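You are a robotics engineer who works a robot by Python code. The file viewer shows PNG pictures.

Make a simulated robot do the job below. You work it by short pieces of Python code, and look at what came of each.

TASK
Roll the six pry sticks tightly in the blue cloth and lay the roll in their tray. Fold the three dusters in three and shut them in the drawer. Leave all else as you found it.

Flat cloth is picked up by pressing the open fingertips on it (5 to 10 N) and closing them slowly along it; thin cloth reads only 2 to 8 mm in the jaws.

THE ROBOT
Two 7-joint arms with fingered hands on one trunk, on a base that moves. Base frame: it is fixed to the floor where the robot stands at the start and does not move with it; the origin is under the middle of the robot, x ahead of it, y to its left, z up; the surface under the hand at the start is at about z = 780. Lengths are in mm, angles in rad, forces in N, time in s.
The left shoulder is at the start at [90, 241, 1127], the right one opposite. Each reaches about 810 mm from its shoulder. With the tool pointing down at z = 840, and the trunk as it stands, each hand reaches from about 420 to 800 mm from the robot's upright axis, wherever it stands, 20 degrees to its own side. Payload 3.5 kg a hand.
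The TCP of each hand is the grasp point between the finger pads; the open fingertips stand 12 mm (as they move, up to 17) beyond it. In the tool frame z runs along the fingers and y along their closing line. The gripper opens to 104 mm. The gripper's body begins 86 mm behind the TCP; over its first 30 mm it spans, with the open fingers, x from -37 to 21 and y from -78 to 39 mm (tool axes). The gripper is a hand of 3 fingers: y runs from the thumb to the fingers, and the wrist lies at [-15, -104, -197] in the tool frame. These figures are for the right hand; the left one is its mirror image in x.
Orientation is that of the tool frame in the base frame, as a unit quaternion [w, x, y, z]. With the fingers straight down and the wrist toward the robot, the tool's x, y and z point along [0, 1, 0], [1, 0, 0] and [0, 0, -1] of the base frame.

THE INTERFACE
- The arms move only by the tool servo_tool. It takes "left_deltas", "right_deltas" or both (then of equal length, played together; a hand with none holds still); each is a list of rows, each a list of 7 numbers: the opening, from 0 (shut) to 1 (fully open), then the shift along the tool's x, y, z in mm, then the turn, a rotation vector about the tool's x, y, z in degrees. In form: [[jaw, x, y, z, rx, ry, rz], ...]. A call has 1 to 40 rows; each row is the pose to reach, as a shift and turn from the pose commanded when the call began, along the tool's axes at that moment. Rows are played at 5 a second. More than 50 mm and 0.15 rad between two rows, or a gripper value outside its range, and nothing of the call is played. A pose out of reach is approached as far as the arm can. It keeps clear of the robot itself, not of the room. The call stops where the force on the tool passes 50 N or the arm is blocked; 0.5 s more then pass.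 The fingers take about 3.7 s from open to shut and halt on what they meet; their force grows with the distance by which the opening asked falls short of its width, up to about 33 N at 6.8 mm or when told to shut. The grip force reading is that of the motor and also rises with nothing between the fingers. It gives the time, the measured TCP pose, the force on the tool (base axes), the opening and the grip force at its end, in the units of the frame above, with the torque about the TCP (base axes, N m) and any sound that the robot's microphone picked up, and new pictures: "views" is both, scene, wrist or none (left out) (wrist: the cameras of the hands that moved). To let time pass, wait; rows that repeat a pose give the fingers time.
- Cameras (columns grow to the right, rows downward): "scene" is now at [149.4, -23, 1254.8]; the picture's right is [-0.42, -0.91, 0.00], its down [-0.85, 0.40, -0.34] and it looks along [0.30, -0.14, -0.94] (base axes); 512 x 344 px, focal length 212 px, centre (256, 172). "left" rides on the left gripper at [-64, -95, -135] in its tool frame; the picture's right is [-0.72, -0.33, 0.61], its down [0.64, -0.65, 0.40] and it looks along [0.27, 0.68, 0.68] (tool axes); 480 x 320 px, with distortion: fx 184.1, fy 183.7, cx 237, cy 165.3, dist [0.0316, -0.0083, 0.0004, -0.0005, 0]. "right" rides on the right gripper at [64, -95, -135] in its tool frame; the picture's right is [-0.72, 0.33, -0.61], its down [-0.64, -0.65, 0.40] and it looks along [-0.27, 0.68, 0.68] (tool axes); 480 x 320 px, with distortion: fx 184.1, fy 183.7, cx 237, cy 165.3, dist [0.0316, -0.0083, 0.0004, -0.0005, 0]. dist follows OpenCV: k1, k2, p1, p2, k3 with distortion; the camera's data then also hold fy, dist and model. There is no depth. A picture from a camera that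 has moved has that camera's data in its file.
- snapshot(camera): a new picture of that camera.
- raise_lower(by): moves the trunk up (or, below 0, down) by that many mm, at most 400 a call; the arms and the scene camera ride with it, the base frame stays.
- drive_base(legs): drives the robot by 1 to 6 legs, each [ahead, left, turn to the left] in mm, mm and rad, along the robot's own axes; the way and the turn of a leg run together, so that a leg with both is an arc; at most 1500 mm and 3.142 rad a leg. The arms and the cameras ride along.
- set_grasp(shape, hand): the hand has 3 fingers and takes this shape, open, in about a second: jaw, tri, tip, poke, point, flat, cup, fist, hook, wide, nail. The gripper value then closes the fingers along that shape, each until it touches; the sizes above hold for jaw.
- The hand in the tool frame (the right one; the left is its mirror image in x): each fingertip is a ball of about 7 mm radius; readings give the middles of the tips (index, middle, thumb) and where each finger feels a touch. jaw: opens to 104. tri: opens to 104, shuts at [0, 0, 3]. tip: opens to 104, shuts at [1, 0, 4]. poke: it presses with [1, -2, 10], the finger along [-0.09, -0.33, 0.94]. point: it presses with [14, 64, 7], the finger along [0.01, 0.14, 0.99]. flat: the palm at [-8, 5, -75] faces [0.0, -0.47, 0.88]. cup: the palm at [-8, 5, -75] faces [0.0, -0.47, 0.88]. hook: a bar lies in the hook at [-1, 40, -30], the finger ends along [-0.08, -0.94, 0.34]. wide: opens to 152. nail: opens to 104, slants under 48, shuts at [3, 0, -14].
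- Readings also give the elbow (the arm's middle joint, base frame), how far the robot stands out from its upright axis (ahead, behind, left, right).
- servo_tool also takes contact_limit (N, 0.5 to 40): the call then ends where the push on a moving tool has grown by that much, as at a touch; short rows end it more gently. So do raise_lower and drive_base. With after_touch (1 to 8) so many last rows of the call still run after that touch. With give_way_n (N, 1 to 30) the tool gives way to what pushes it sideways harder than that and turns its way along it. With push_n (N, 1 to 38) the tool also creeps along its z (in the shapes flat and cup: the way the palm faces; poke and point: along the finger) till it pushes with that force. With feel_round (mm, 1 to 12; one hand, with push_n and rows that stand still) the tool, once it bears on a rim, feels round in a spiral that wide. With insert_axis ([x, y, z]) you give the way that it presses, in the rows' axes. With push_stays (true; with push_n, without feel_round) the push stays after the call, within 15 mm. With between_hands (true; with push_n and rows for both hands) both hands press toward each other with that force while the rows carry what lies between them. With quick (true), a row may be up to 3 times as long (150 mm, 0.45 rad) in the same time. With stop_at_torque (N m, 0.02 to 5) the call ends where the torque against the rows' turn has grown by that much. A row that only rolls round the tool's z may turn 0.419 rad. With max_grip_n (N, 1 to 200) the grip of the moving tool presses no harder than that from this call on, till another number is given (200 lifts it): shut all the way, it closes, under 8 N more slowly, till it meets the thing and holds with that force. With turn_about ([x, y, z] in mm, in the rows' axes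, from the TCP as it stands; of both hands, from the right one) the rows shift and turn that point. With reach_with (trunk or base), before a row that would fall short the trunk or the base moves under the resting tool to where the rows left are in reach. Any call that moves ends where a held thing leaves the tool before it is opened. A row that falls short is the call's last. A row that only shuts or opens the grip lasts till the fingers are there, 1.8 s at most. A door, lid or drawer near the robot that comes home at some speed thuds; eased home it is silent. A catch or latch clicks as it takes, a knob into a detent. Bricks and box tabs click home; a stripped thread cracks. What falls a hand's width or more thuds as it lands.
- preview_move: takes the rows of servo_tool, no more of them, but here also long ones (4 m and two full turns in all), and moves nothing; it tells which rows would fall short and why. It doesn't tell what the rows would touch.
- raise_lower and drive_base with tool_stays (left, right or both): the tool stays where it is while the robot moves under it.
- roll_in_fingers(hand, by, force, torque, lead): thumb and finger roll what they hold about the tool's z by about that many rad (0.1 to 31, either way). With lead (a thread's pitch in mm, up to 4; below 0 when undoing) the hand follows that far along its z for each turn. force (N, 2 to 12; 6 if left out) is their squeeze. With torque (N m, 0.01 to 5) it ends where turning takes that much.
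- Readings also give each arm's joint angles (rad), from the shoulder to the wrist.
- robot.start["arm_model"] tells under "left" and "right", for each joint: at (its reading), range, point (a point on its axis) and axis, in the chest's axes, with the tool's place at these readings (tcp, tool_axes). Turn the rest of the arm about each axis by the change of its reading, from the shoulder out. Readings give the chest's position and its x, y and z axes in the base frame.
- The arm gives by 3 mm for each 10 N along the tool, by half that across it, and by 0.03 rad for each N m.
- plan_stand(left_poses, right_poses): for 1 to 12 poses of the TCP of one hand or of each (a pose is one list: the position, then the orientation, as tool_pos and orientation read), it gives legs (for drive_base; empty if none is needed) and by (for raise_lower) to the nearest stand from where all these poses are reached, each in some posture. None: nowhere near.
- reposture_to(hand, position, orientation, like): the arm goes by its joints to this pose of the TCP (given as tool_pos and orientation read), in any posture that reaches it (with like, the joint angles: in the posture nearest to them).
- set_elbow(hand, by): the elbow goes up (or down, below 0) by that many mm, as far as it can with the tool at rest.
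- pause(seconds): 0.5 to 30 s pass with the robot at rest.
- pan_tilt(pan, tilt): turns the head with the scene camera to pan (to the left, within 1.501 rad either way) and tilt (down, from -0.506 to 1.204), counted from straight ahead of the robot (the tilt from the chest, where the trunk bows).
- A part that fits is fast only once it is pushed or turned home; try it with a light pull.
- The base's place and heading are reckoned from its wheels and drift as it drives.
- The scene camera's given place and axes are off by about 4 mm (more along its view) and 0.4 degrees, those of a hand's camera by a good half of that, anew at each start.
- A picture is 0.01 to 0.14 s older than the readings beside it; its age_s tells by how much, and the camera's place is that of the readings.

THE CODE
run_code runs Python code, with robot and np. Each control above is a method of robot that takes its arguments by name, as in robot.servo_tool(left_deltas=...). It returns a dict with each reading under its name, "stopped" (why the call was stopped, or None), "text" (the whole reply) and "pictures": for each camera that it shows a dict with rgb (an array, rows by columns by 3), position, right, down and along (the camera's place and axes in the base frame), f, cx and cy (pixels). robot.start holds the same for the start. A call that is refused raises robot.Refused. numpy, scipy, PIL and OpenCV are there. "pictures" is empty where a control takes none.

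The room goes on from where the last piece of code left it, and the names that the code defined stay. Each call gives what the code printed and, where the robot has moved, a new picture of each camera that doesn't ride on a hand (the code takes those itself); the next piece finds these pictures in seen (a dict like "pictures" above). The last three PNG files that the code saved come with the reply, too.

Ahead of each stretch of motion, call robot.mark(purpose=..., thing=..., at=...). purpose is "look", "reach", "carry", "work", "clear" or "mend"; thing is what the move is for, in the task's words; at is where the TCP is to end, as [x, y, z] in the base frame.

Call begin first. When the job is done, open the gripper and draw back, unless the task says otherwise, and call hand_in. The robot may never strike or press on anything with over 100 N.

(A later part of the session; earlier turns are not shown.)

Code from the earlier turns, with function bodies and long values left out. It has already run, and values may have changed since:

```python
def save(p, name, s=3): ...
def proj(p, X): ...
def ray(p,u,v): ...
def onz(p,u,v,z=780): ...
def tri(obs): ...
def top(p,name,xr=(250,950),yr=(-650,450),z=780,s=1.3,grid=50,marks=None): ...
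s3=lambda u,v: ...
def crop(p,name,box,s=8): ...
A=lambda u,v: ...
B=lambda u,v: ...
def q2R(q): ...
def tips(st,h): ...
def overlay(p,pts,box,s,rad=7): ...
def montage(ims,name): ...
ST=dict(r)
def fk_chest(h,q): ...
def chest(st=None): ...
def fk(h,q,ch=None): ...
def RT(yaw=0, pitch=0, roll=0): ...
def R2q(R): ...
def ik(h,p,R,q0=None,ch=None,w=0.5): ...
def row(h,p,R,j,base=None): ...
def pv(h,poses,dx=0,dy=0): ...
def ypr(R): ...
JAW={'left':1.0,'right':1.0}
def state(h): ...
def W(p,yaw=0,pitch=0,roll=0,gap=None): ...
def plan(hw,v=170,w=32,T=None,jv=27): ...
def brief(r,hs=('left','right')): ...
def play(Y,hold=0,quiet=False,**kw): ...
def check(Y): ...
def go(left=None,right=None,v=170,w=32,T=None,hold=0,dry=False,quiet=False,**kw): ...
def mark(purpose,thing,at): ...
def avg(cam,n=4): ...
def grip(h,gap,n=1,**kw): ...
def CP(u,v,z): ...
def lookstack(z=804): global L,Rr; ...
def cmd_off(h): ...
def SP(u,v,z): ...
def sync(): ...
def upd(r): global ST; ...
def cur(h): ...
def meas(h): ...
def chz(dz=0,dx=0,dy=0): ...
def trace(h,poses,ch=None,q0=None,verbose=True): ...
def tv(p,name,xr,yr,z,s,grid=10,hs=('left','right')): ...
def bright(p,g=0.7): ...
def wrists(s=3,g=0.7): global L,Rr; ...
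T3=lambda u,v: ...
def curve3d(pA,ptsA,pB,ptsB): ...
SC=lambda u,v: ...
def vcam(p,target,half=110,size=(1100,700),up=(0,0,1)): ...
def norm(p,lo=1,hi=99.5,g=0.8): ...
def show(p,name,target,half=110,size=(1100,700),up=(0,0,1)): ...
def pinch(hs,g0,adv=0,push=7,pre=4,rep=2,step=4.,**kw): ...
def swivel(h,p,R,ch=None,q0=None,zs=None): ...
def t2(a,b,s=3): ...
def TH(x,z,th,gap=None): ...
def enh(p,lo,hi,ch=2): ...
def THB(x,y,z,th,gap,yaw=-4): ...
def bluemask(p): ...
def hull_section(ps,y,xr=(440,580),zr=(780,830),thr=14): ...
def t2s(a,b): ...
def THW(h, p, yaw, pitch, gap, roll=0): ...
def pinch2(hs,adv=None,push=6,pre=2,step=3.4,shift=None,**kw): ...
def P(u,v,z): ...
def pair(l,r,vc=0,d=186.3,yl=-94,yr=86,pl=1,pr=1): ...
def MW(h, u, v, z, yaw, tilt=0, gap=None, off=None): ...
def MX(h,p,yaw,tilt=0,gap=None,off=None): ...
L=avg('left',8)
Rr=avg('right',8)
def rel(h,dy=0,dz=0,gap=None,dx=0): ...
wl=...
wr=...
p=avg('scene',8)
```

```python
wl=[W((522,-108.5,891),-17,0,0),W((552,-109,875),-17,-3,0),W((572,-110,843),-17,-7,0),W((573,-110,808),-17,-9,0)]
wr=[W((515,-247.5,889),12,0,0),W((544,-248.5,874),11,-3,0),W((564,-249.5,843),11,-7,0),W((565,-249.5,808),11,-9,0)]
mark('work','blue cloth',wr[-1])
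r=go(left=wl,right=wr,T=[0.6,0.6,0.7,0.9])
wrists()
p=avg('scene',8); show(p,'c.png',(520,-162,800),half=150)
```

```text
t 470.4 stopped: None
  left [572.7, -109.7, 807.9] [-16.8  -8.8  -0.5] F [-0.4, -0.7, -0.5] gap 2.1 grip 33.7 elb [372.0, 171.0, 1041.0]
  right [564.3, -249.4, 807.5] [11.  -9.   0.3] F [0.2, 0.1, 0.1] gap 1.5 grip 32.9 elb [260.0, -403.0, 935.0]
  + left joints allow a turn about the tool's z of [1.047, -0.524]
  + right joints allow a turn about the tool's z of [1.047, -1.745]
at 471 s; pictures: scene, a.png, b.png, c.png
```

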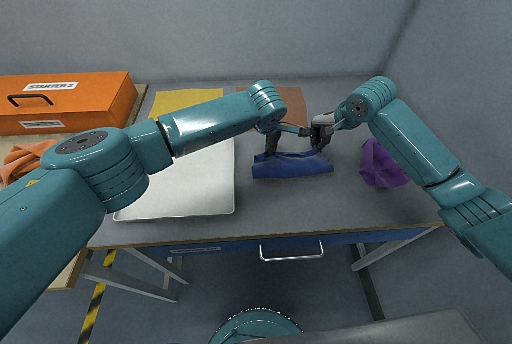

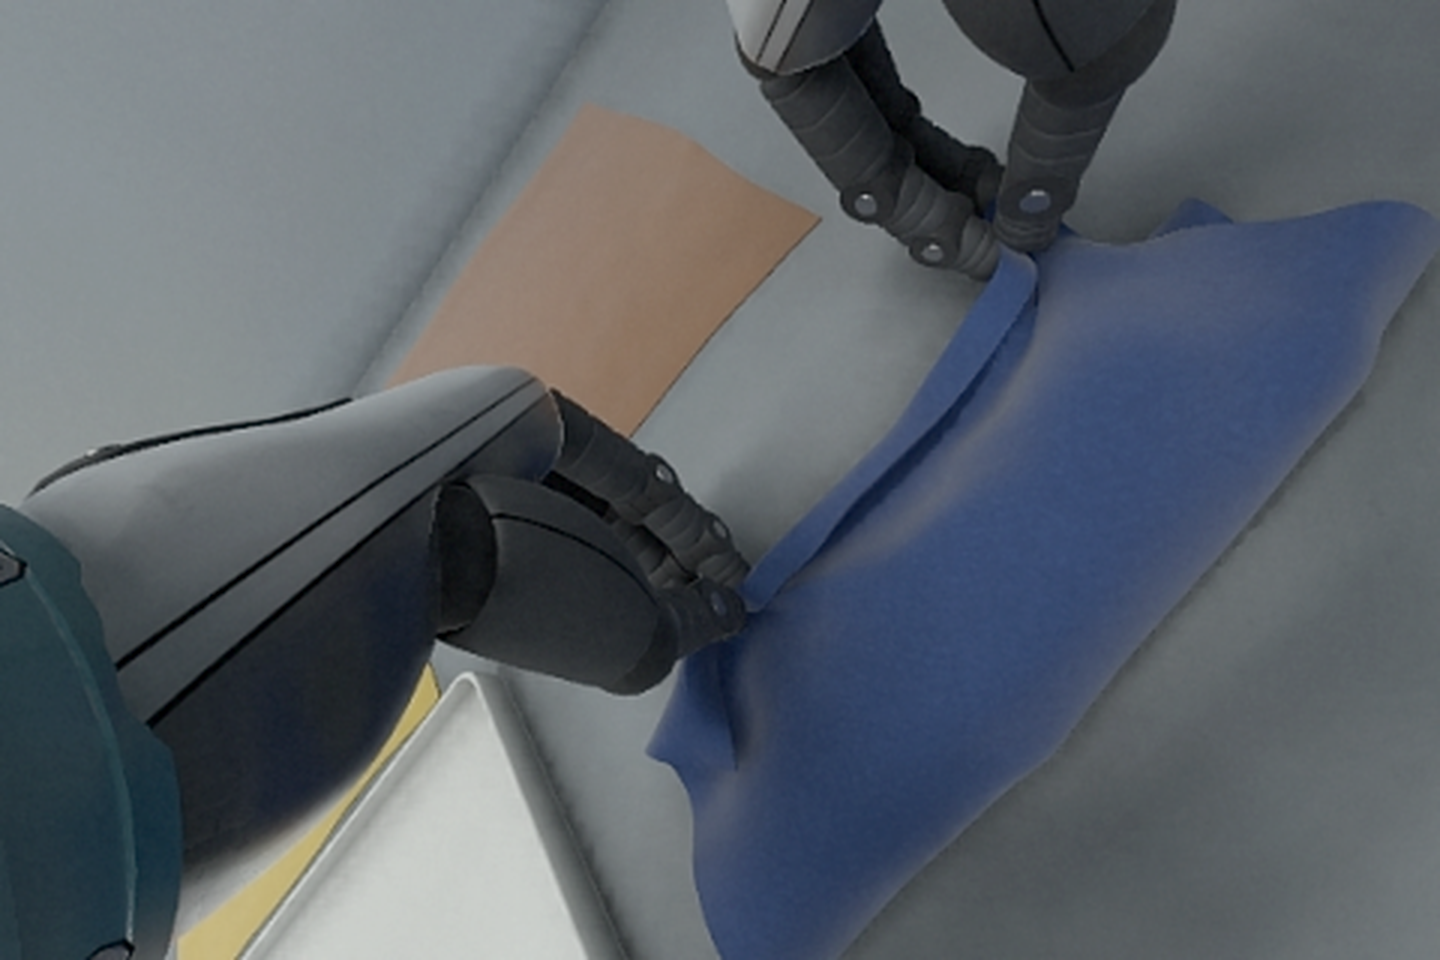

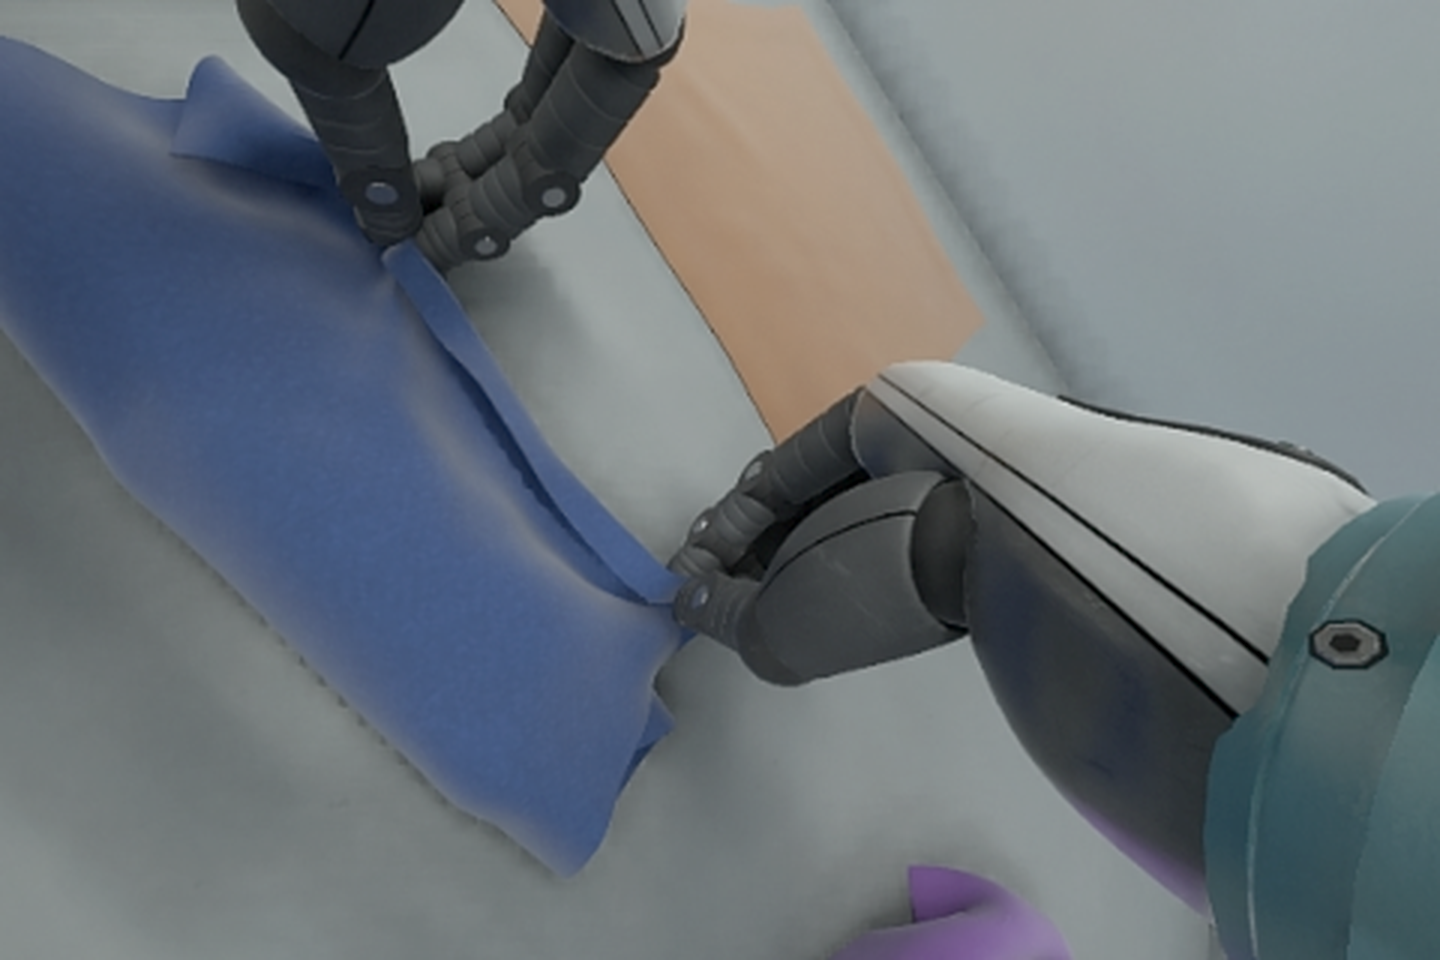

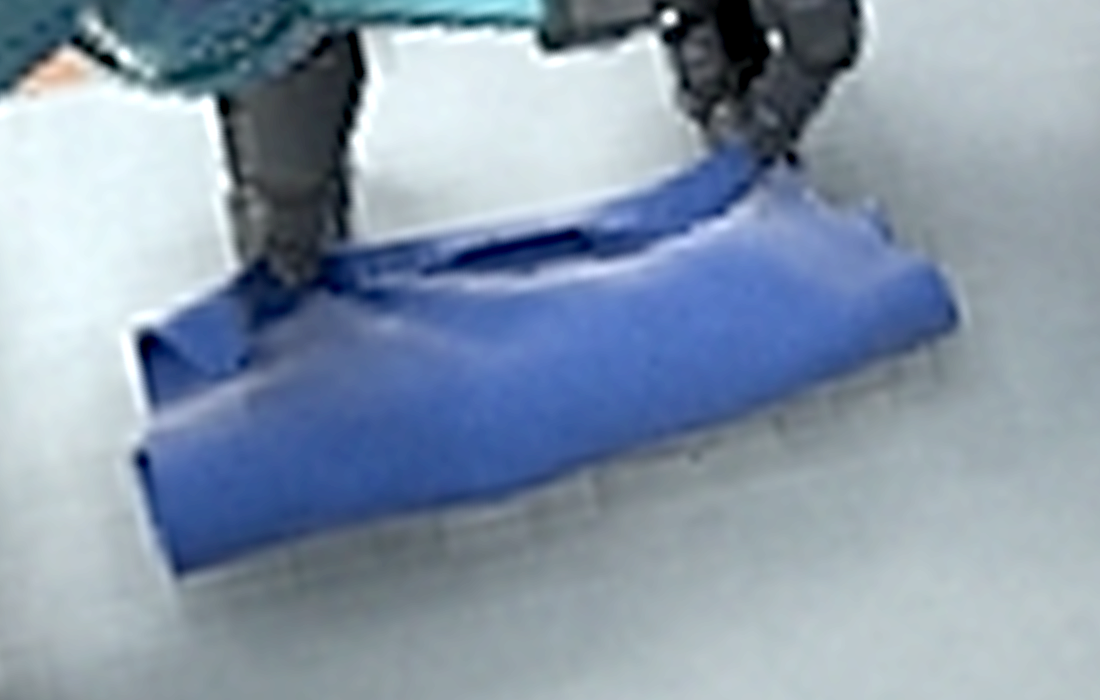

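```python
mark('clear','blue cloth',(565,-262,860))
JAW['left']=JAW['right']=0.
r=go(left=[W((574,-110,799),-17,-7,0,gap=0),W((584,-112,798),-17,-5,0,gap=18),W((592,-112,812),-17,-3,0,gap=26),W((575,-85,865),-17,1,0,gap=40)],
     right=[W((566,-249.5,799),11,-7,0,gap=0),W((576,-248,798),11,-5,0,gap=18),W((584,-249,812),11,-3,0,gap=26),W((565,-275,865),18,1,0,gap=40)],T=[0.4,0.8,0.4,0.8])
wrists()
p=avg('scene',8); top(p,'c.png',xr=(440,620),yr=(-300,-20),z=795,s=4.3,grid=20)
```

```text
t 474.0 stopped: None
  left [575.7, -84.8, 865.7] [-17.    0.8   0.4] F [-0.1, -0.6, -0.4] gap 39.9 grip 0.1 elb [386.0, 224.0, 1060.0]
  right [564.3, -274.4, 865.4] [18.   1.  -0.2] F [1.1, -0.5, -0.6] gap 39.0 grip 0.1 elb [238.0, -440.0, 951.0]
  + left joints allow a turn about the tool's z of [1.571, -1.047]
  + right joints allow a turn about the tool's z of [2.793, -2.967]
at 474 s; pictures: scene, a.png, b.png, c.png
```

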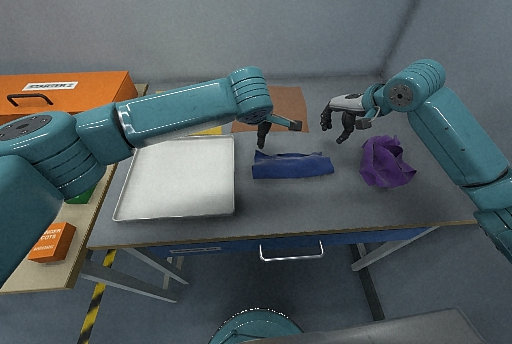

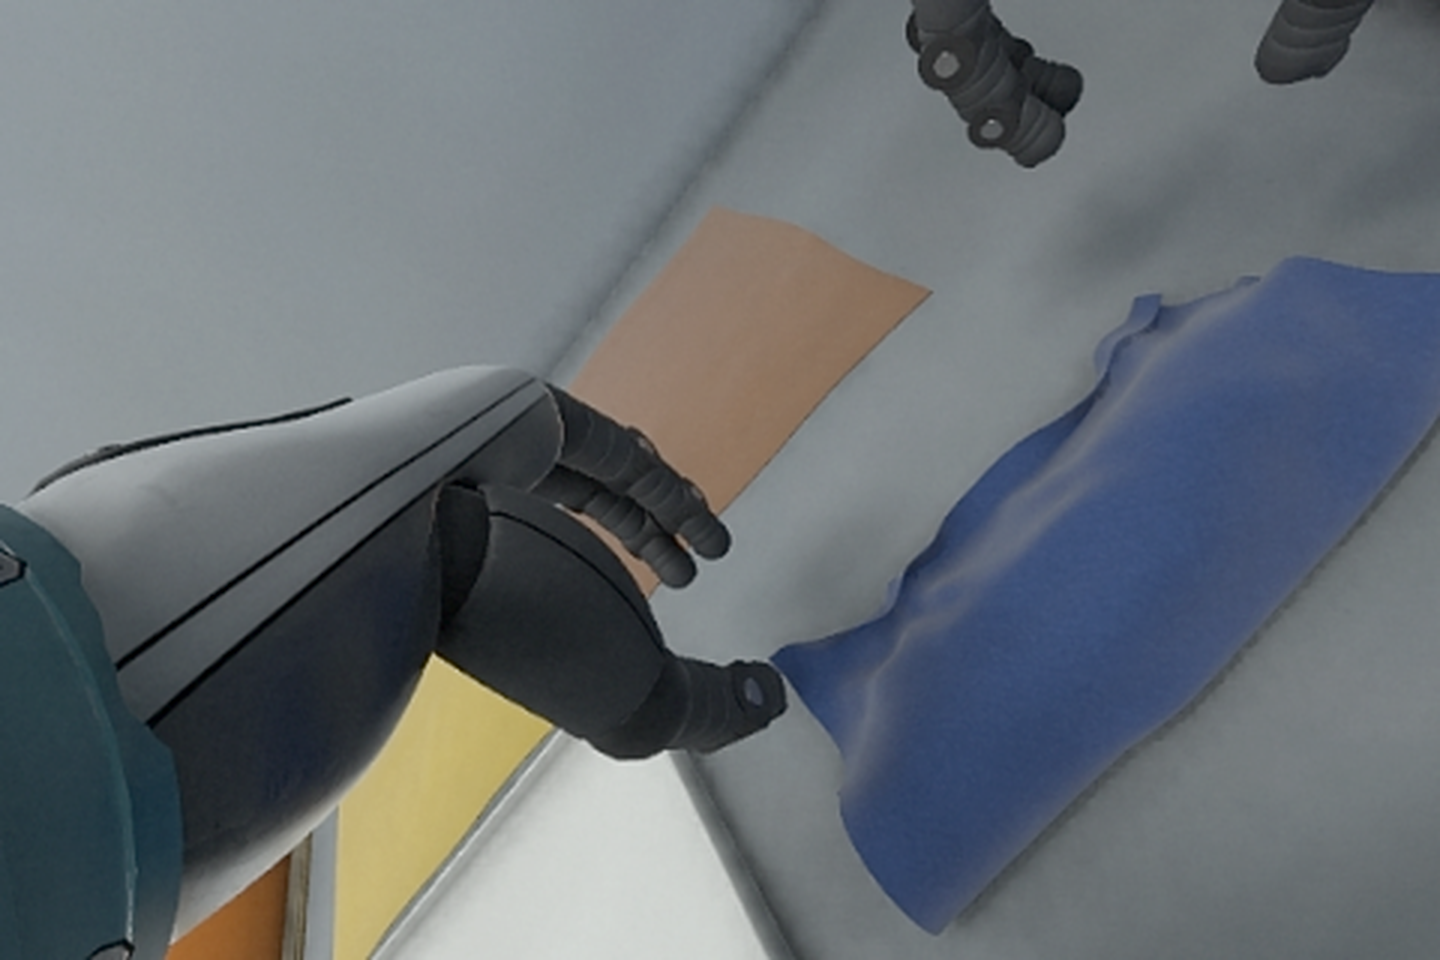

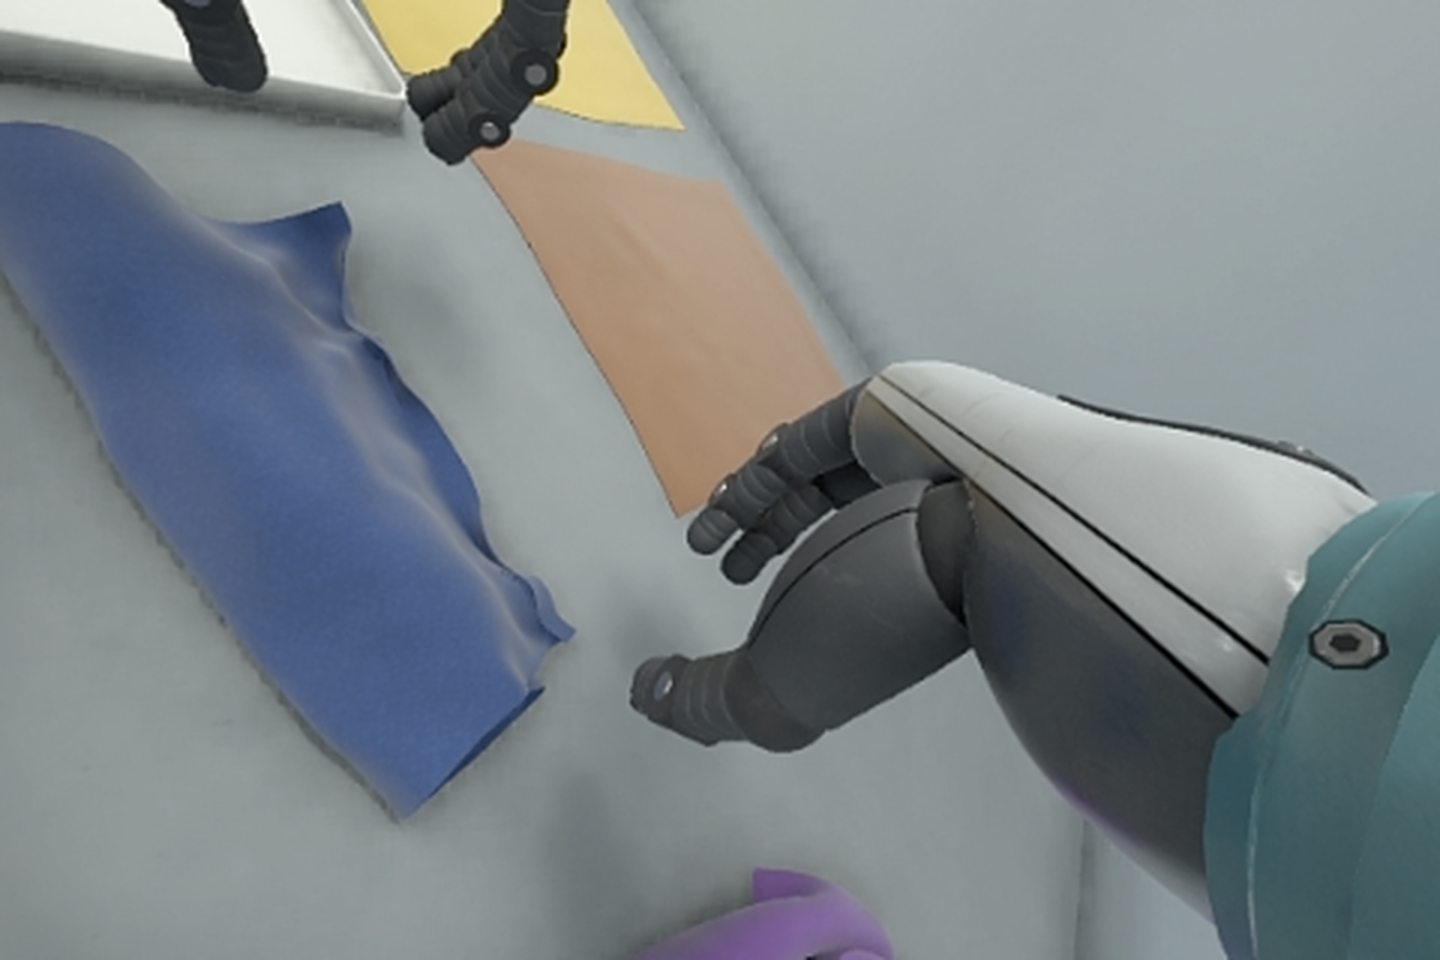

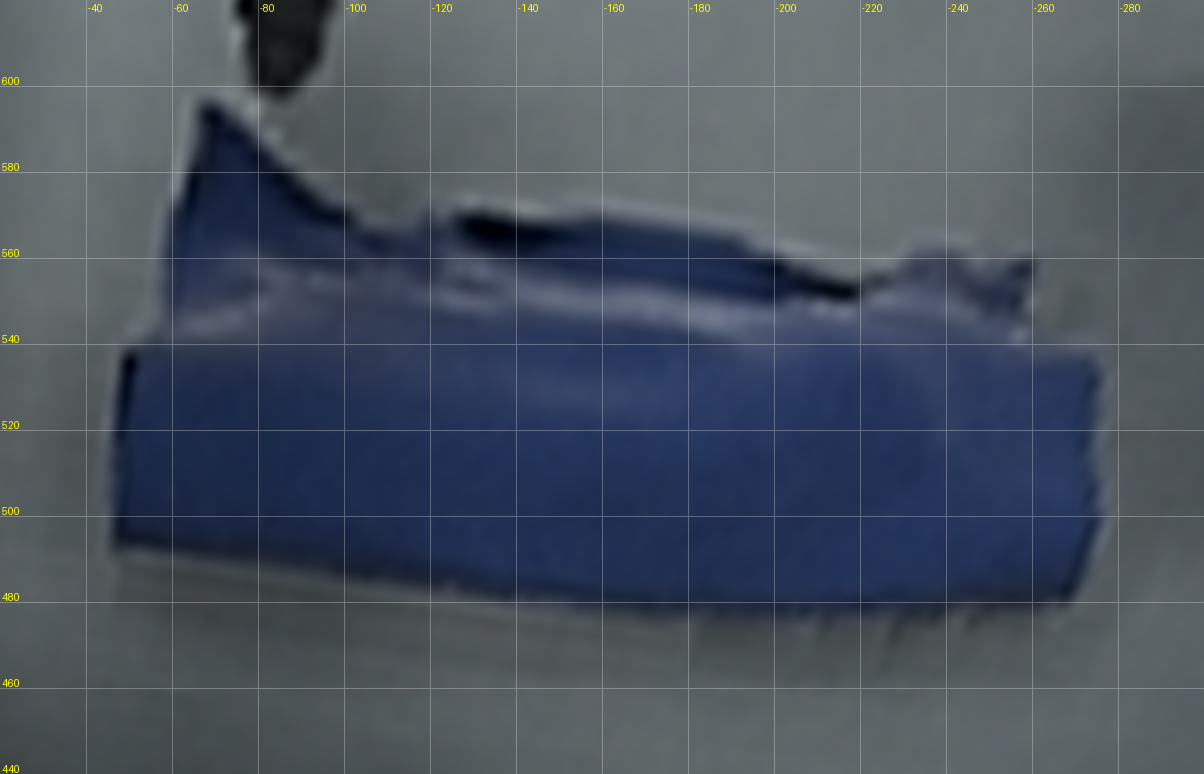

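```python
top(L,'a.png',xr=(455,605),yr=(-290,-30),z=797,s=4.8,grid=10)
top(Rr,'b.png',xr=(455,605),yr=(-290,-30),z=797,s=4.8,grid=10)
print(L['position'],Rr['position'])
for nm,a,b in [('left corner',(775,657),(342,203)),('right corner',(1160,295),(575,632)),('edge mid',(985,475),(447,440)),('far top',(1035,520),(395,450)),('right far end',(1292,258),(530,690))]:
    print(nm,t2(a,b))
```

```text
[ 464.6 -118.7  998.3] [ 452.  -243.5  998.2]
left corner (array([594.77918944, -66.89317825, 800.69783415]), array([0.7, 0.7]))
right corner (array([ 568.36857866, -265.14197502,  787.12743683]), array([1.8, 1.8]))
edge mid (array([ 570.71354346, -173.75117936,  797.71706195]), array([0.5, 0.5]))
far top (array([ 551.39378799, -168.46239275,  792.31917772]), array([2.2, 2.2]))
right far end (array([ 532.769088  , -268.43121483,  807.15352169]), array([0.6, 0.6]))
at 474 s; pictures: a.png, b.png
```

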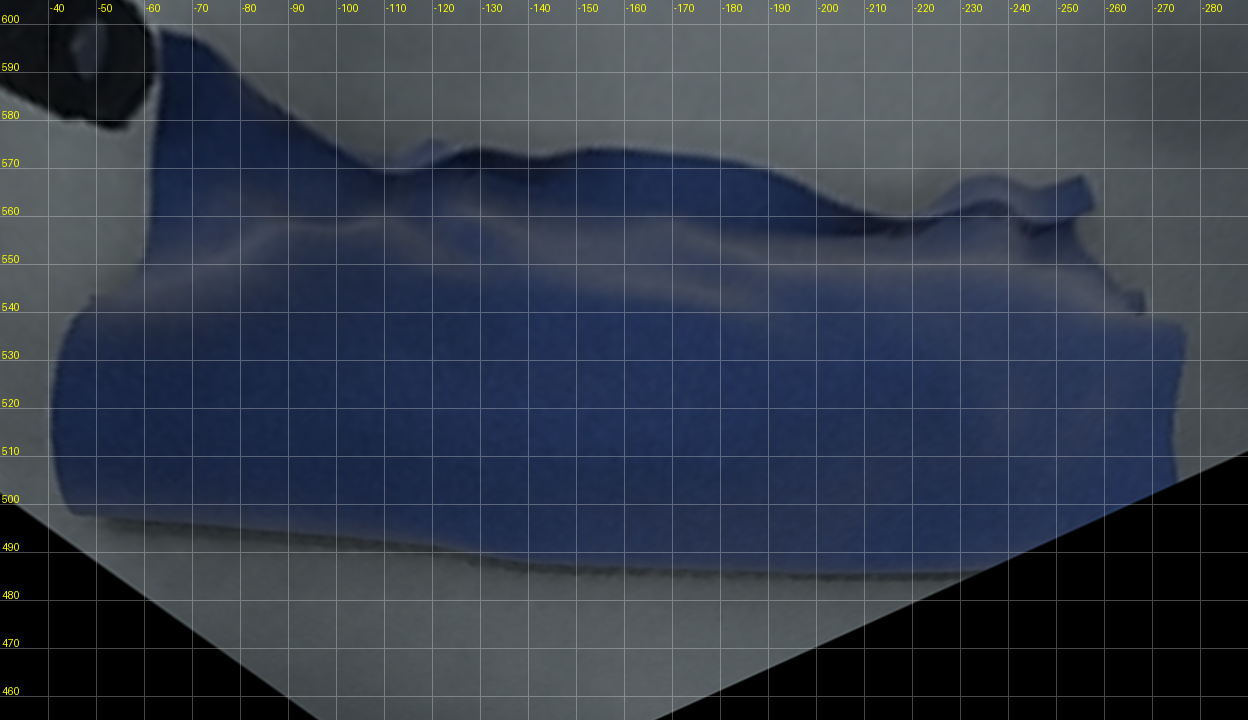

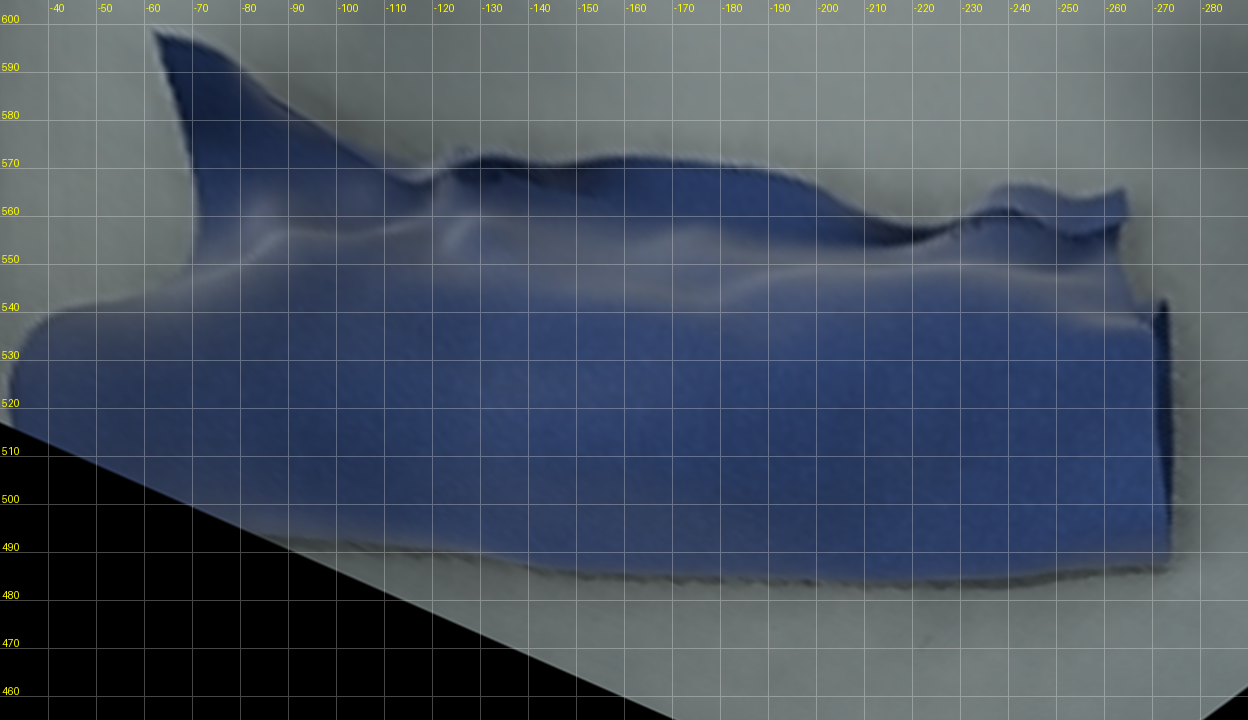

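```python
mark('reach','the roll',(520,-165,796))
r=go(left=[W((545,-130,860),-8,1,0,gap=62),W((521,-163,835),-2,1,0,gap=73),W((520,-165,812),-1,1,0,gap=73)],
     right=[W((572,-335,880),10,1,0),W((575,-360,890),4,1,0),W((575,-365,890),3,1,0)],T=[0.8,0.7,0.5])
r=go(left=[W((520,-165,795.5),-1,1,0,gap=73)],T=[0.7],contact_limit=4)
wrists()
tv(L,'c.png',(455,605),(-290,-30),790,4.8)
```

```text
t 476.3 stopped: None
  left [519.7, -165.3, 811.5] [-1.1  1.1  0.1] F [-0.8, -0.4, 0.3] gap 71.7 grip 0.1 elb [353.0, 124.0, 1032.0]
  right [574.9, -365.0, 890.0] [2.9 0.9 0.2] F [0.1, 0.0, 0.3] gap 39.0 grip 0.1 elb [224.0, -464.0, 973.0]
  + left joints allow a turn about the tool's z of [1.92, -0.175]
  + right joints allow a turn about the tool's z of [1.047, -1.92]
t 477.5 stopped: None
  left [519.7, -165.1, 796.0] [-1.1  1.   0. ] F [-0.2, -0.6, 0.0] gap 71.7 grip 0.0 elb [350.0, 123.0, 1024.0]
  + left joints allow a turn about the tool's z of [1.745, -0.175]
at 478 s; pictures: scene, a.png, b.png, c.png
```

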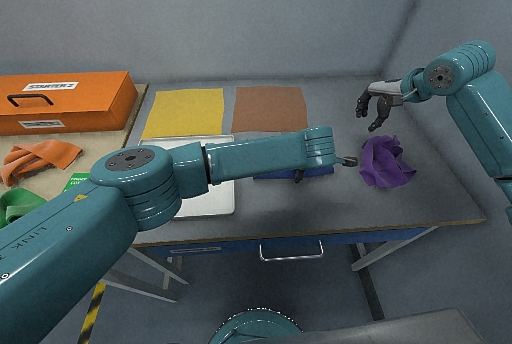

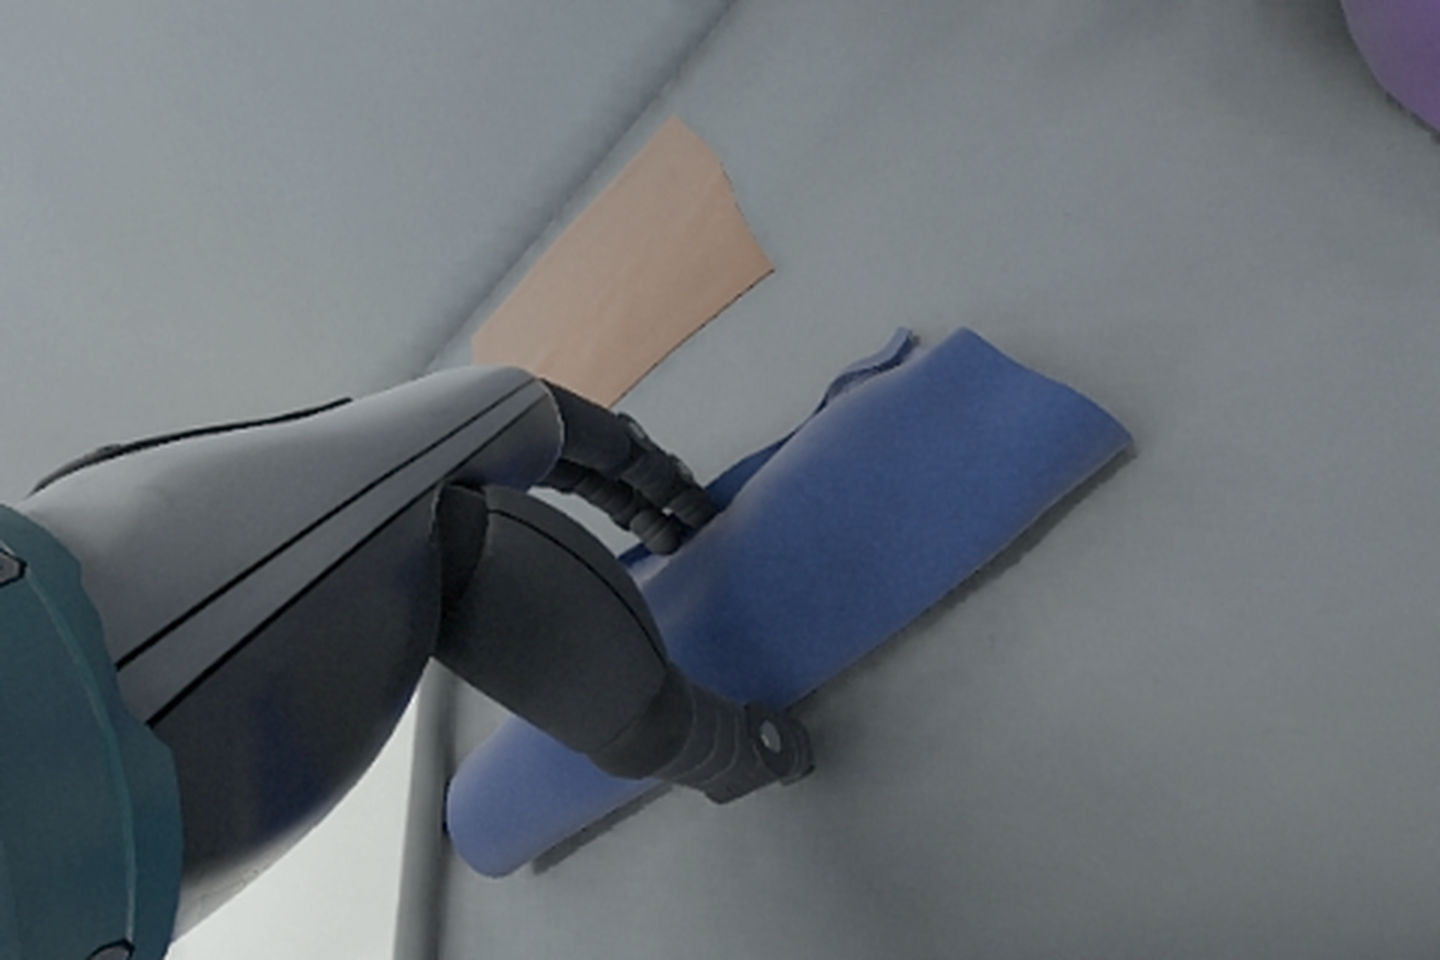

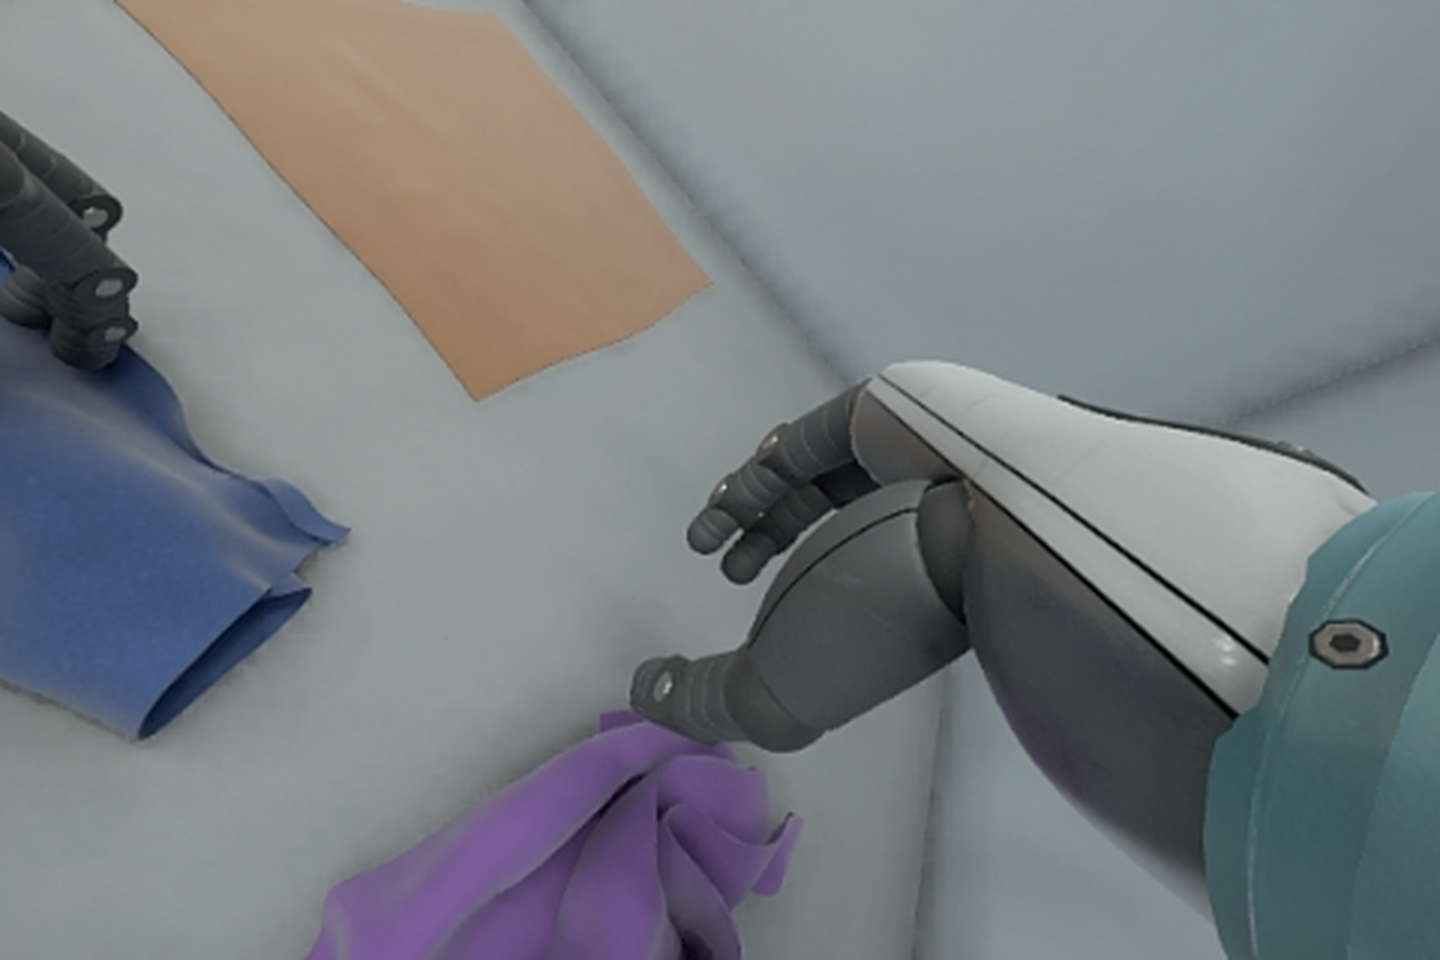

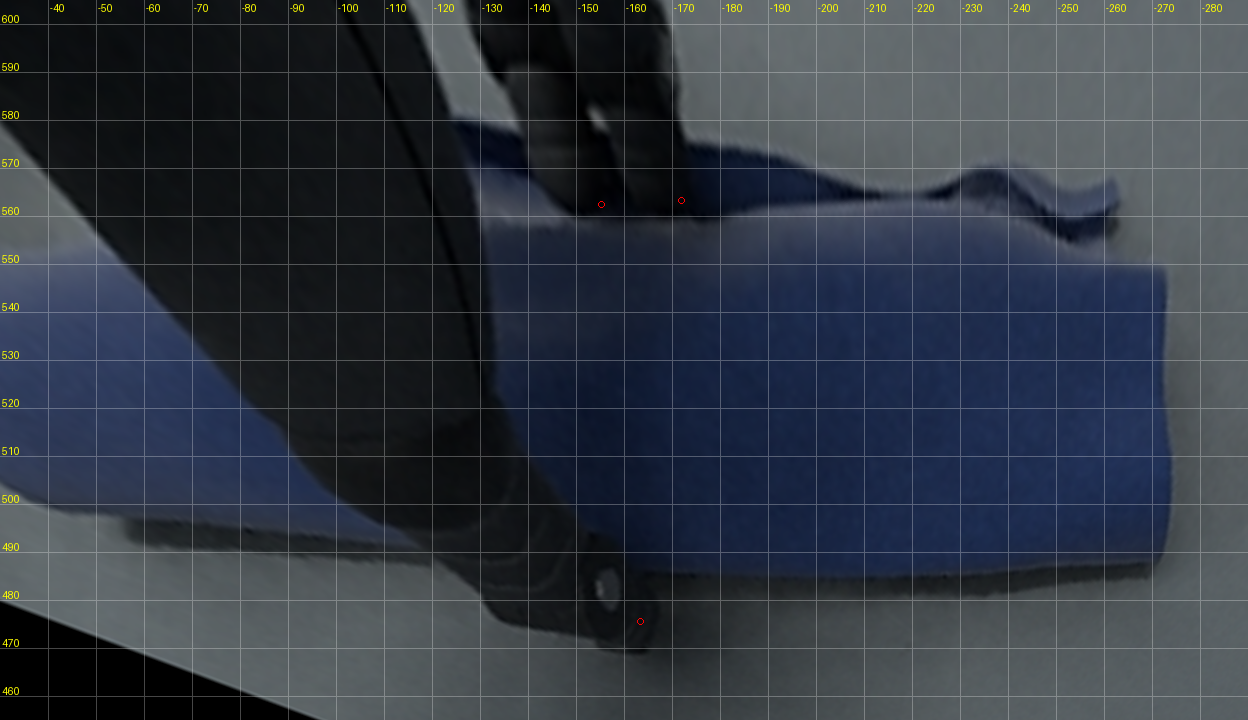

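```python
mark('reach','the roll',(518,-165,794))
r=go(left=[W((519,-165,794.3),-1,1,0,gap=66),W((518,-165,794.3),-1,1,0,gap=44)],T=[0.4,1.4],hold=2,max_grip_n=10)
print(tips(ST,'left'))
wrists()
```

```text
t 480.1 stopped: None
  left [518.4, -164.9, 794.1] [-0.6  1.   0. ] F [0.2, -0.6, 0.0] gap 43.8 grip 0.2 elb [349.0, 122.0, 1023.0]
  + left_mean force [0.45, -0.45, 0.37]
  + right_mean force [0.28, -0.06, 0.16]
  + left joints allow a turn about the tool's z of [1.745, -0.175]
[[ 546.99122146 -171.32357127  790.6853569 ]
 [ 547.29372556 -154.02584852  790.28877278]
 [ 488.55317453 -164.46196987  790.89295481]]
at 480 s; pictures: scene, a.png, b.png
```

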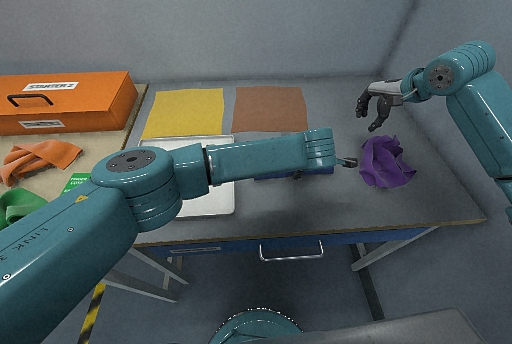

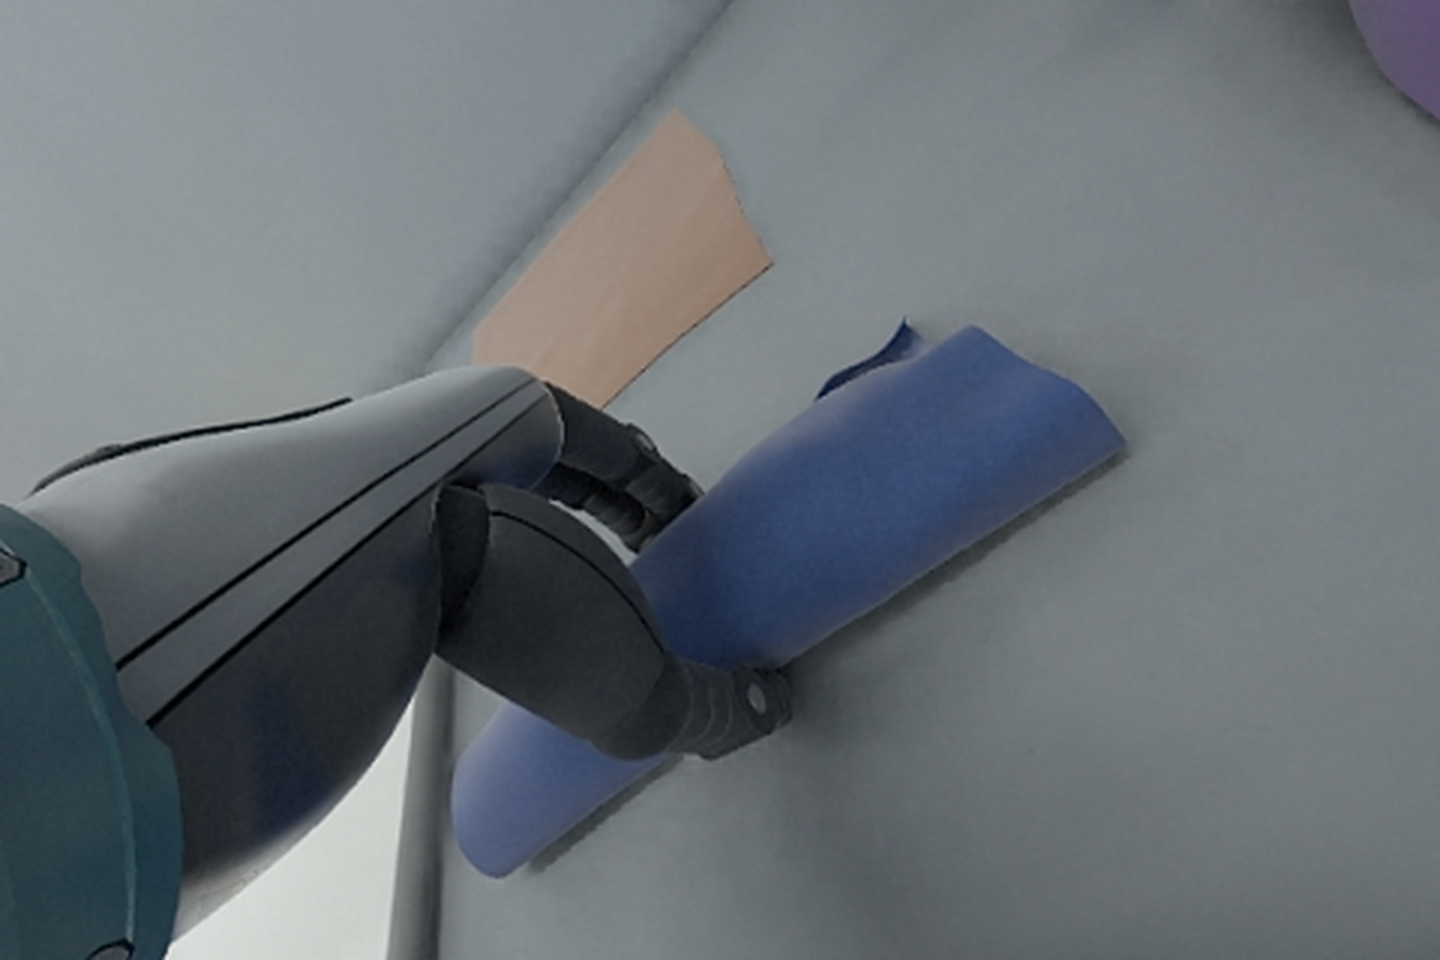

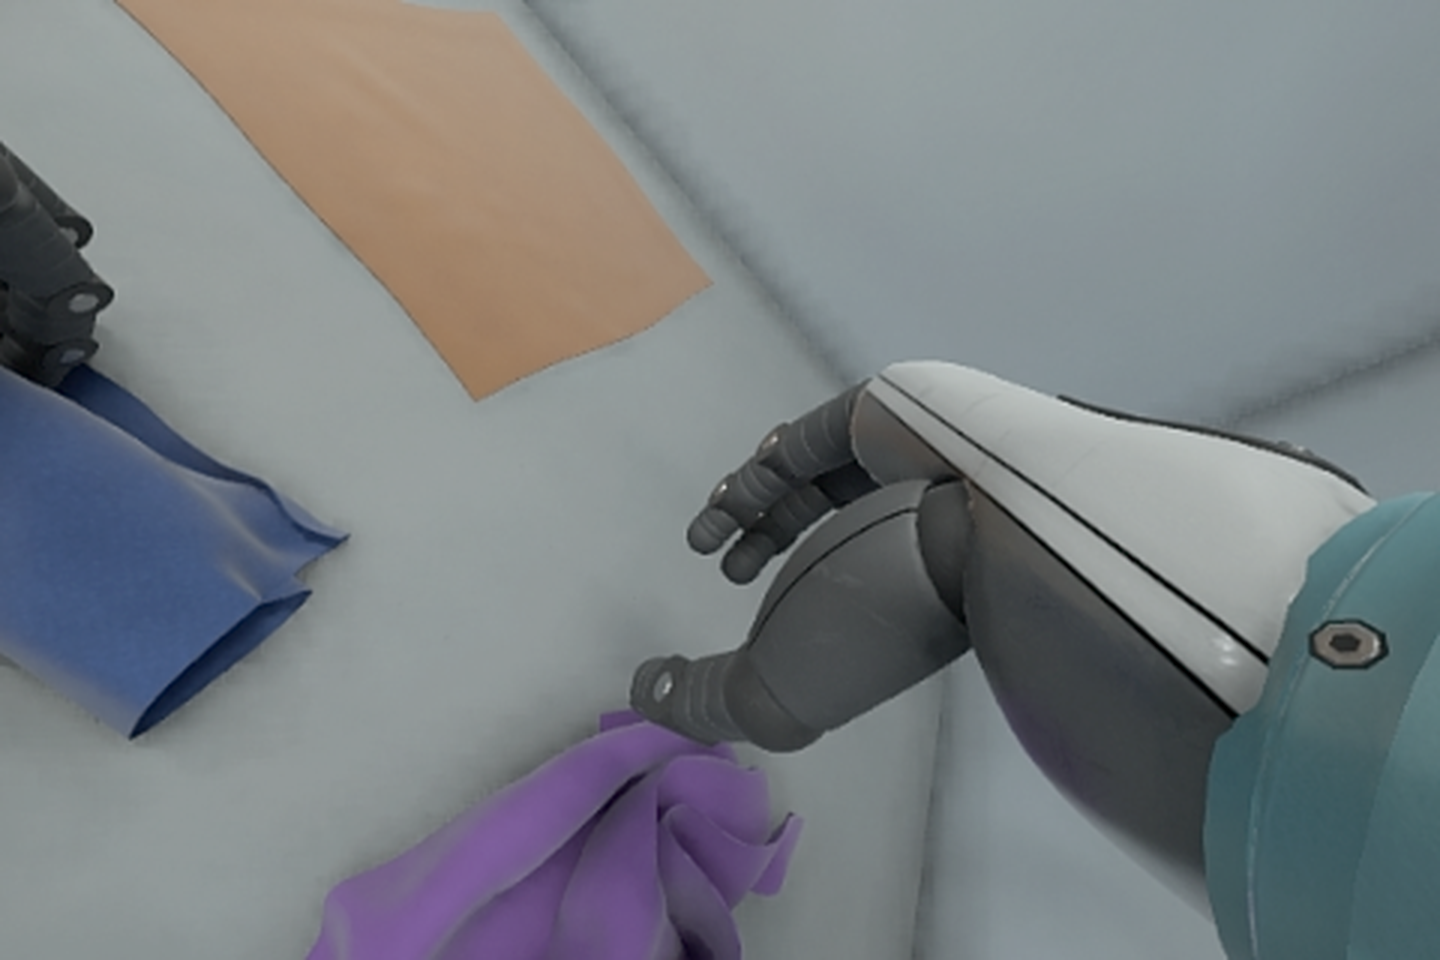

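```python
r=go(left=[W((518,-165,794.3),-1,1,0,gap=34)],T=[0.8],hold=2,max_grip_n=10)
print(tips(ST,'left'))
wrists()
```

```text
t 481.7 stopped: None
  left [518.6, -165.0, 794.4] [-1.1  1.1  0. ] F [0.2, -0.4, 0.6] gap 36.9 grip 10.3 elb [349.0, 122.9, 1023.0]
  + left_mean force [0.16, -0.43, 0.61]
  + left_touch [None, None, [0.2, -18.3, 3.1]]
  + right_mean force [0.28, -0.05, 0.15]
  + left joints allow a turn about the tool's z of [1.745, -0.175]
[[ 544.64819171 -171.61631873  790.91631873]
 [ 544.76899931 -155.11553465  791.21553465]
 [ 494.05913947 -165.11345683  790.81345683]]
at 482 s; pictures: scene, a.png, b.png
```

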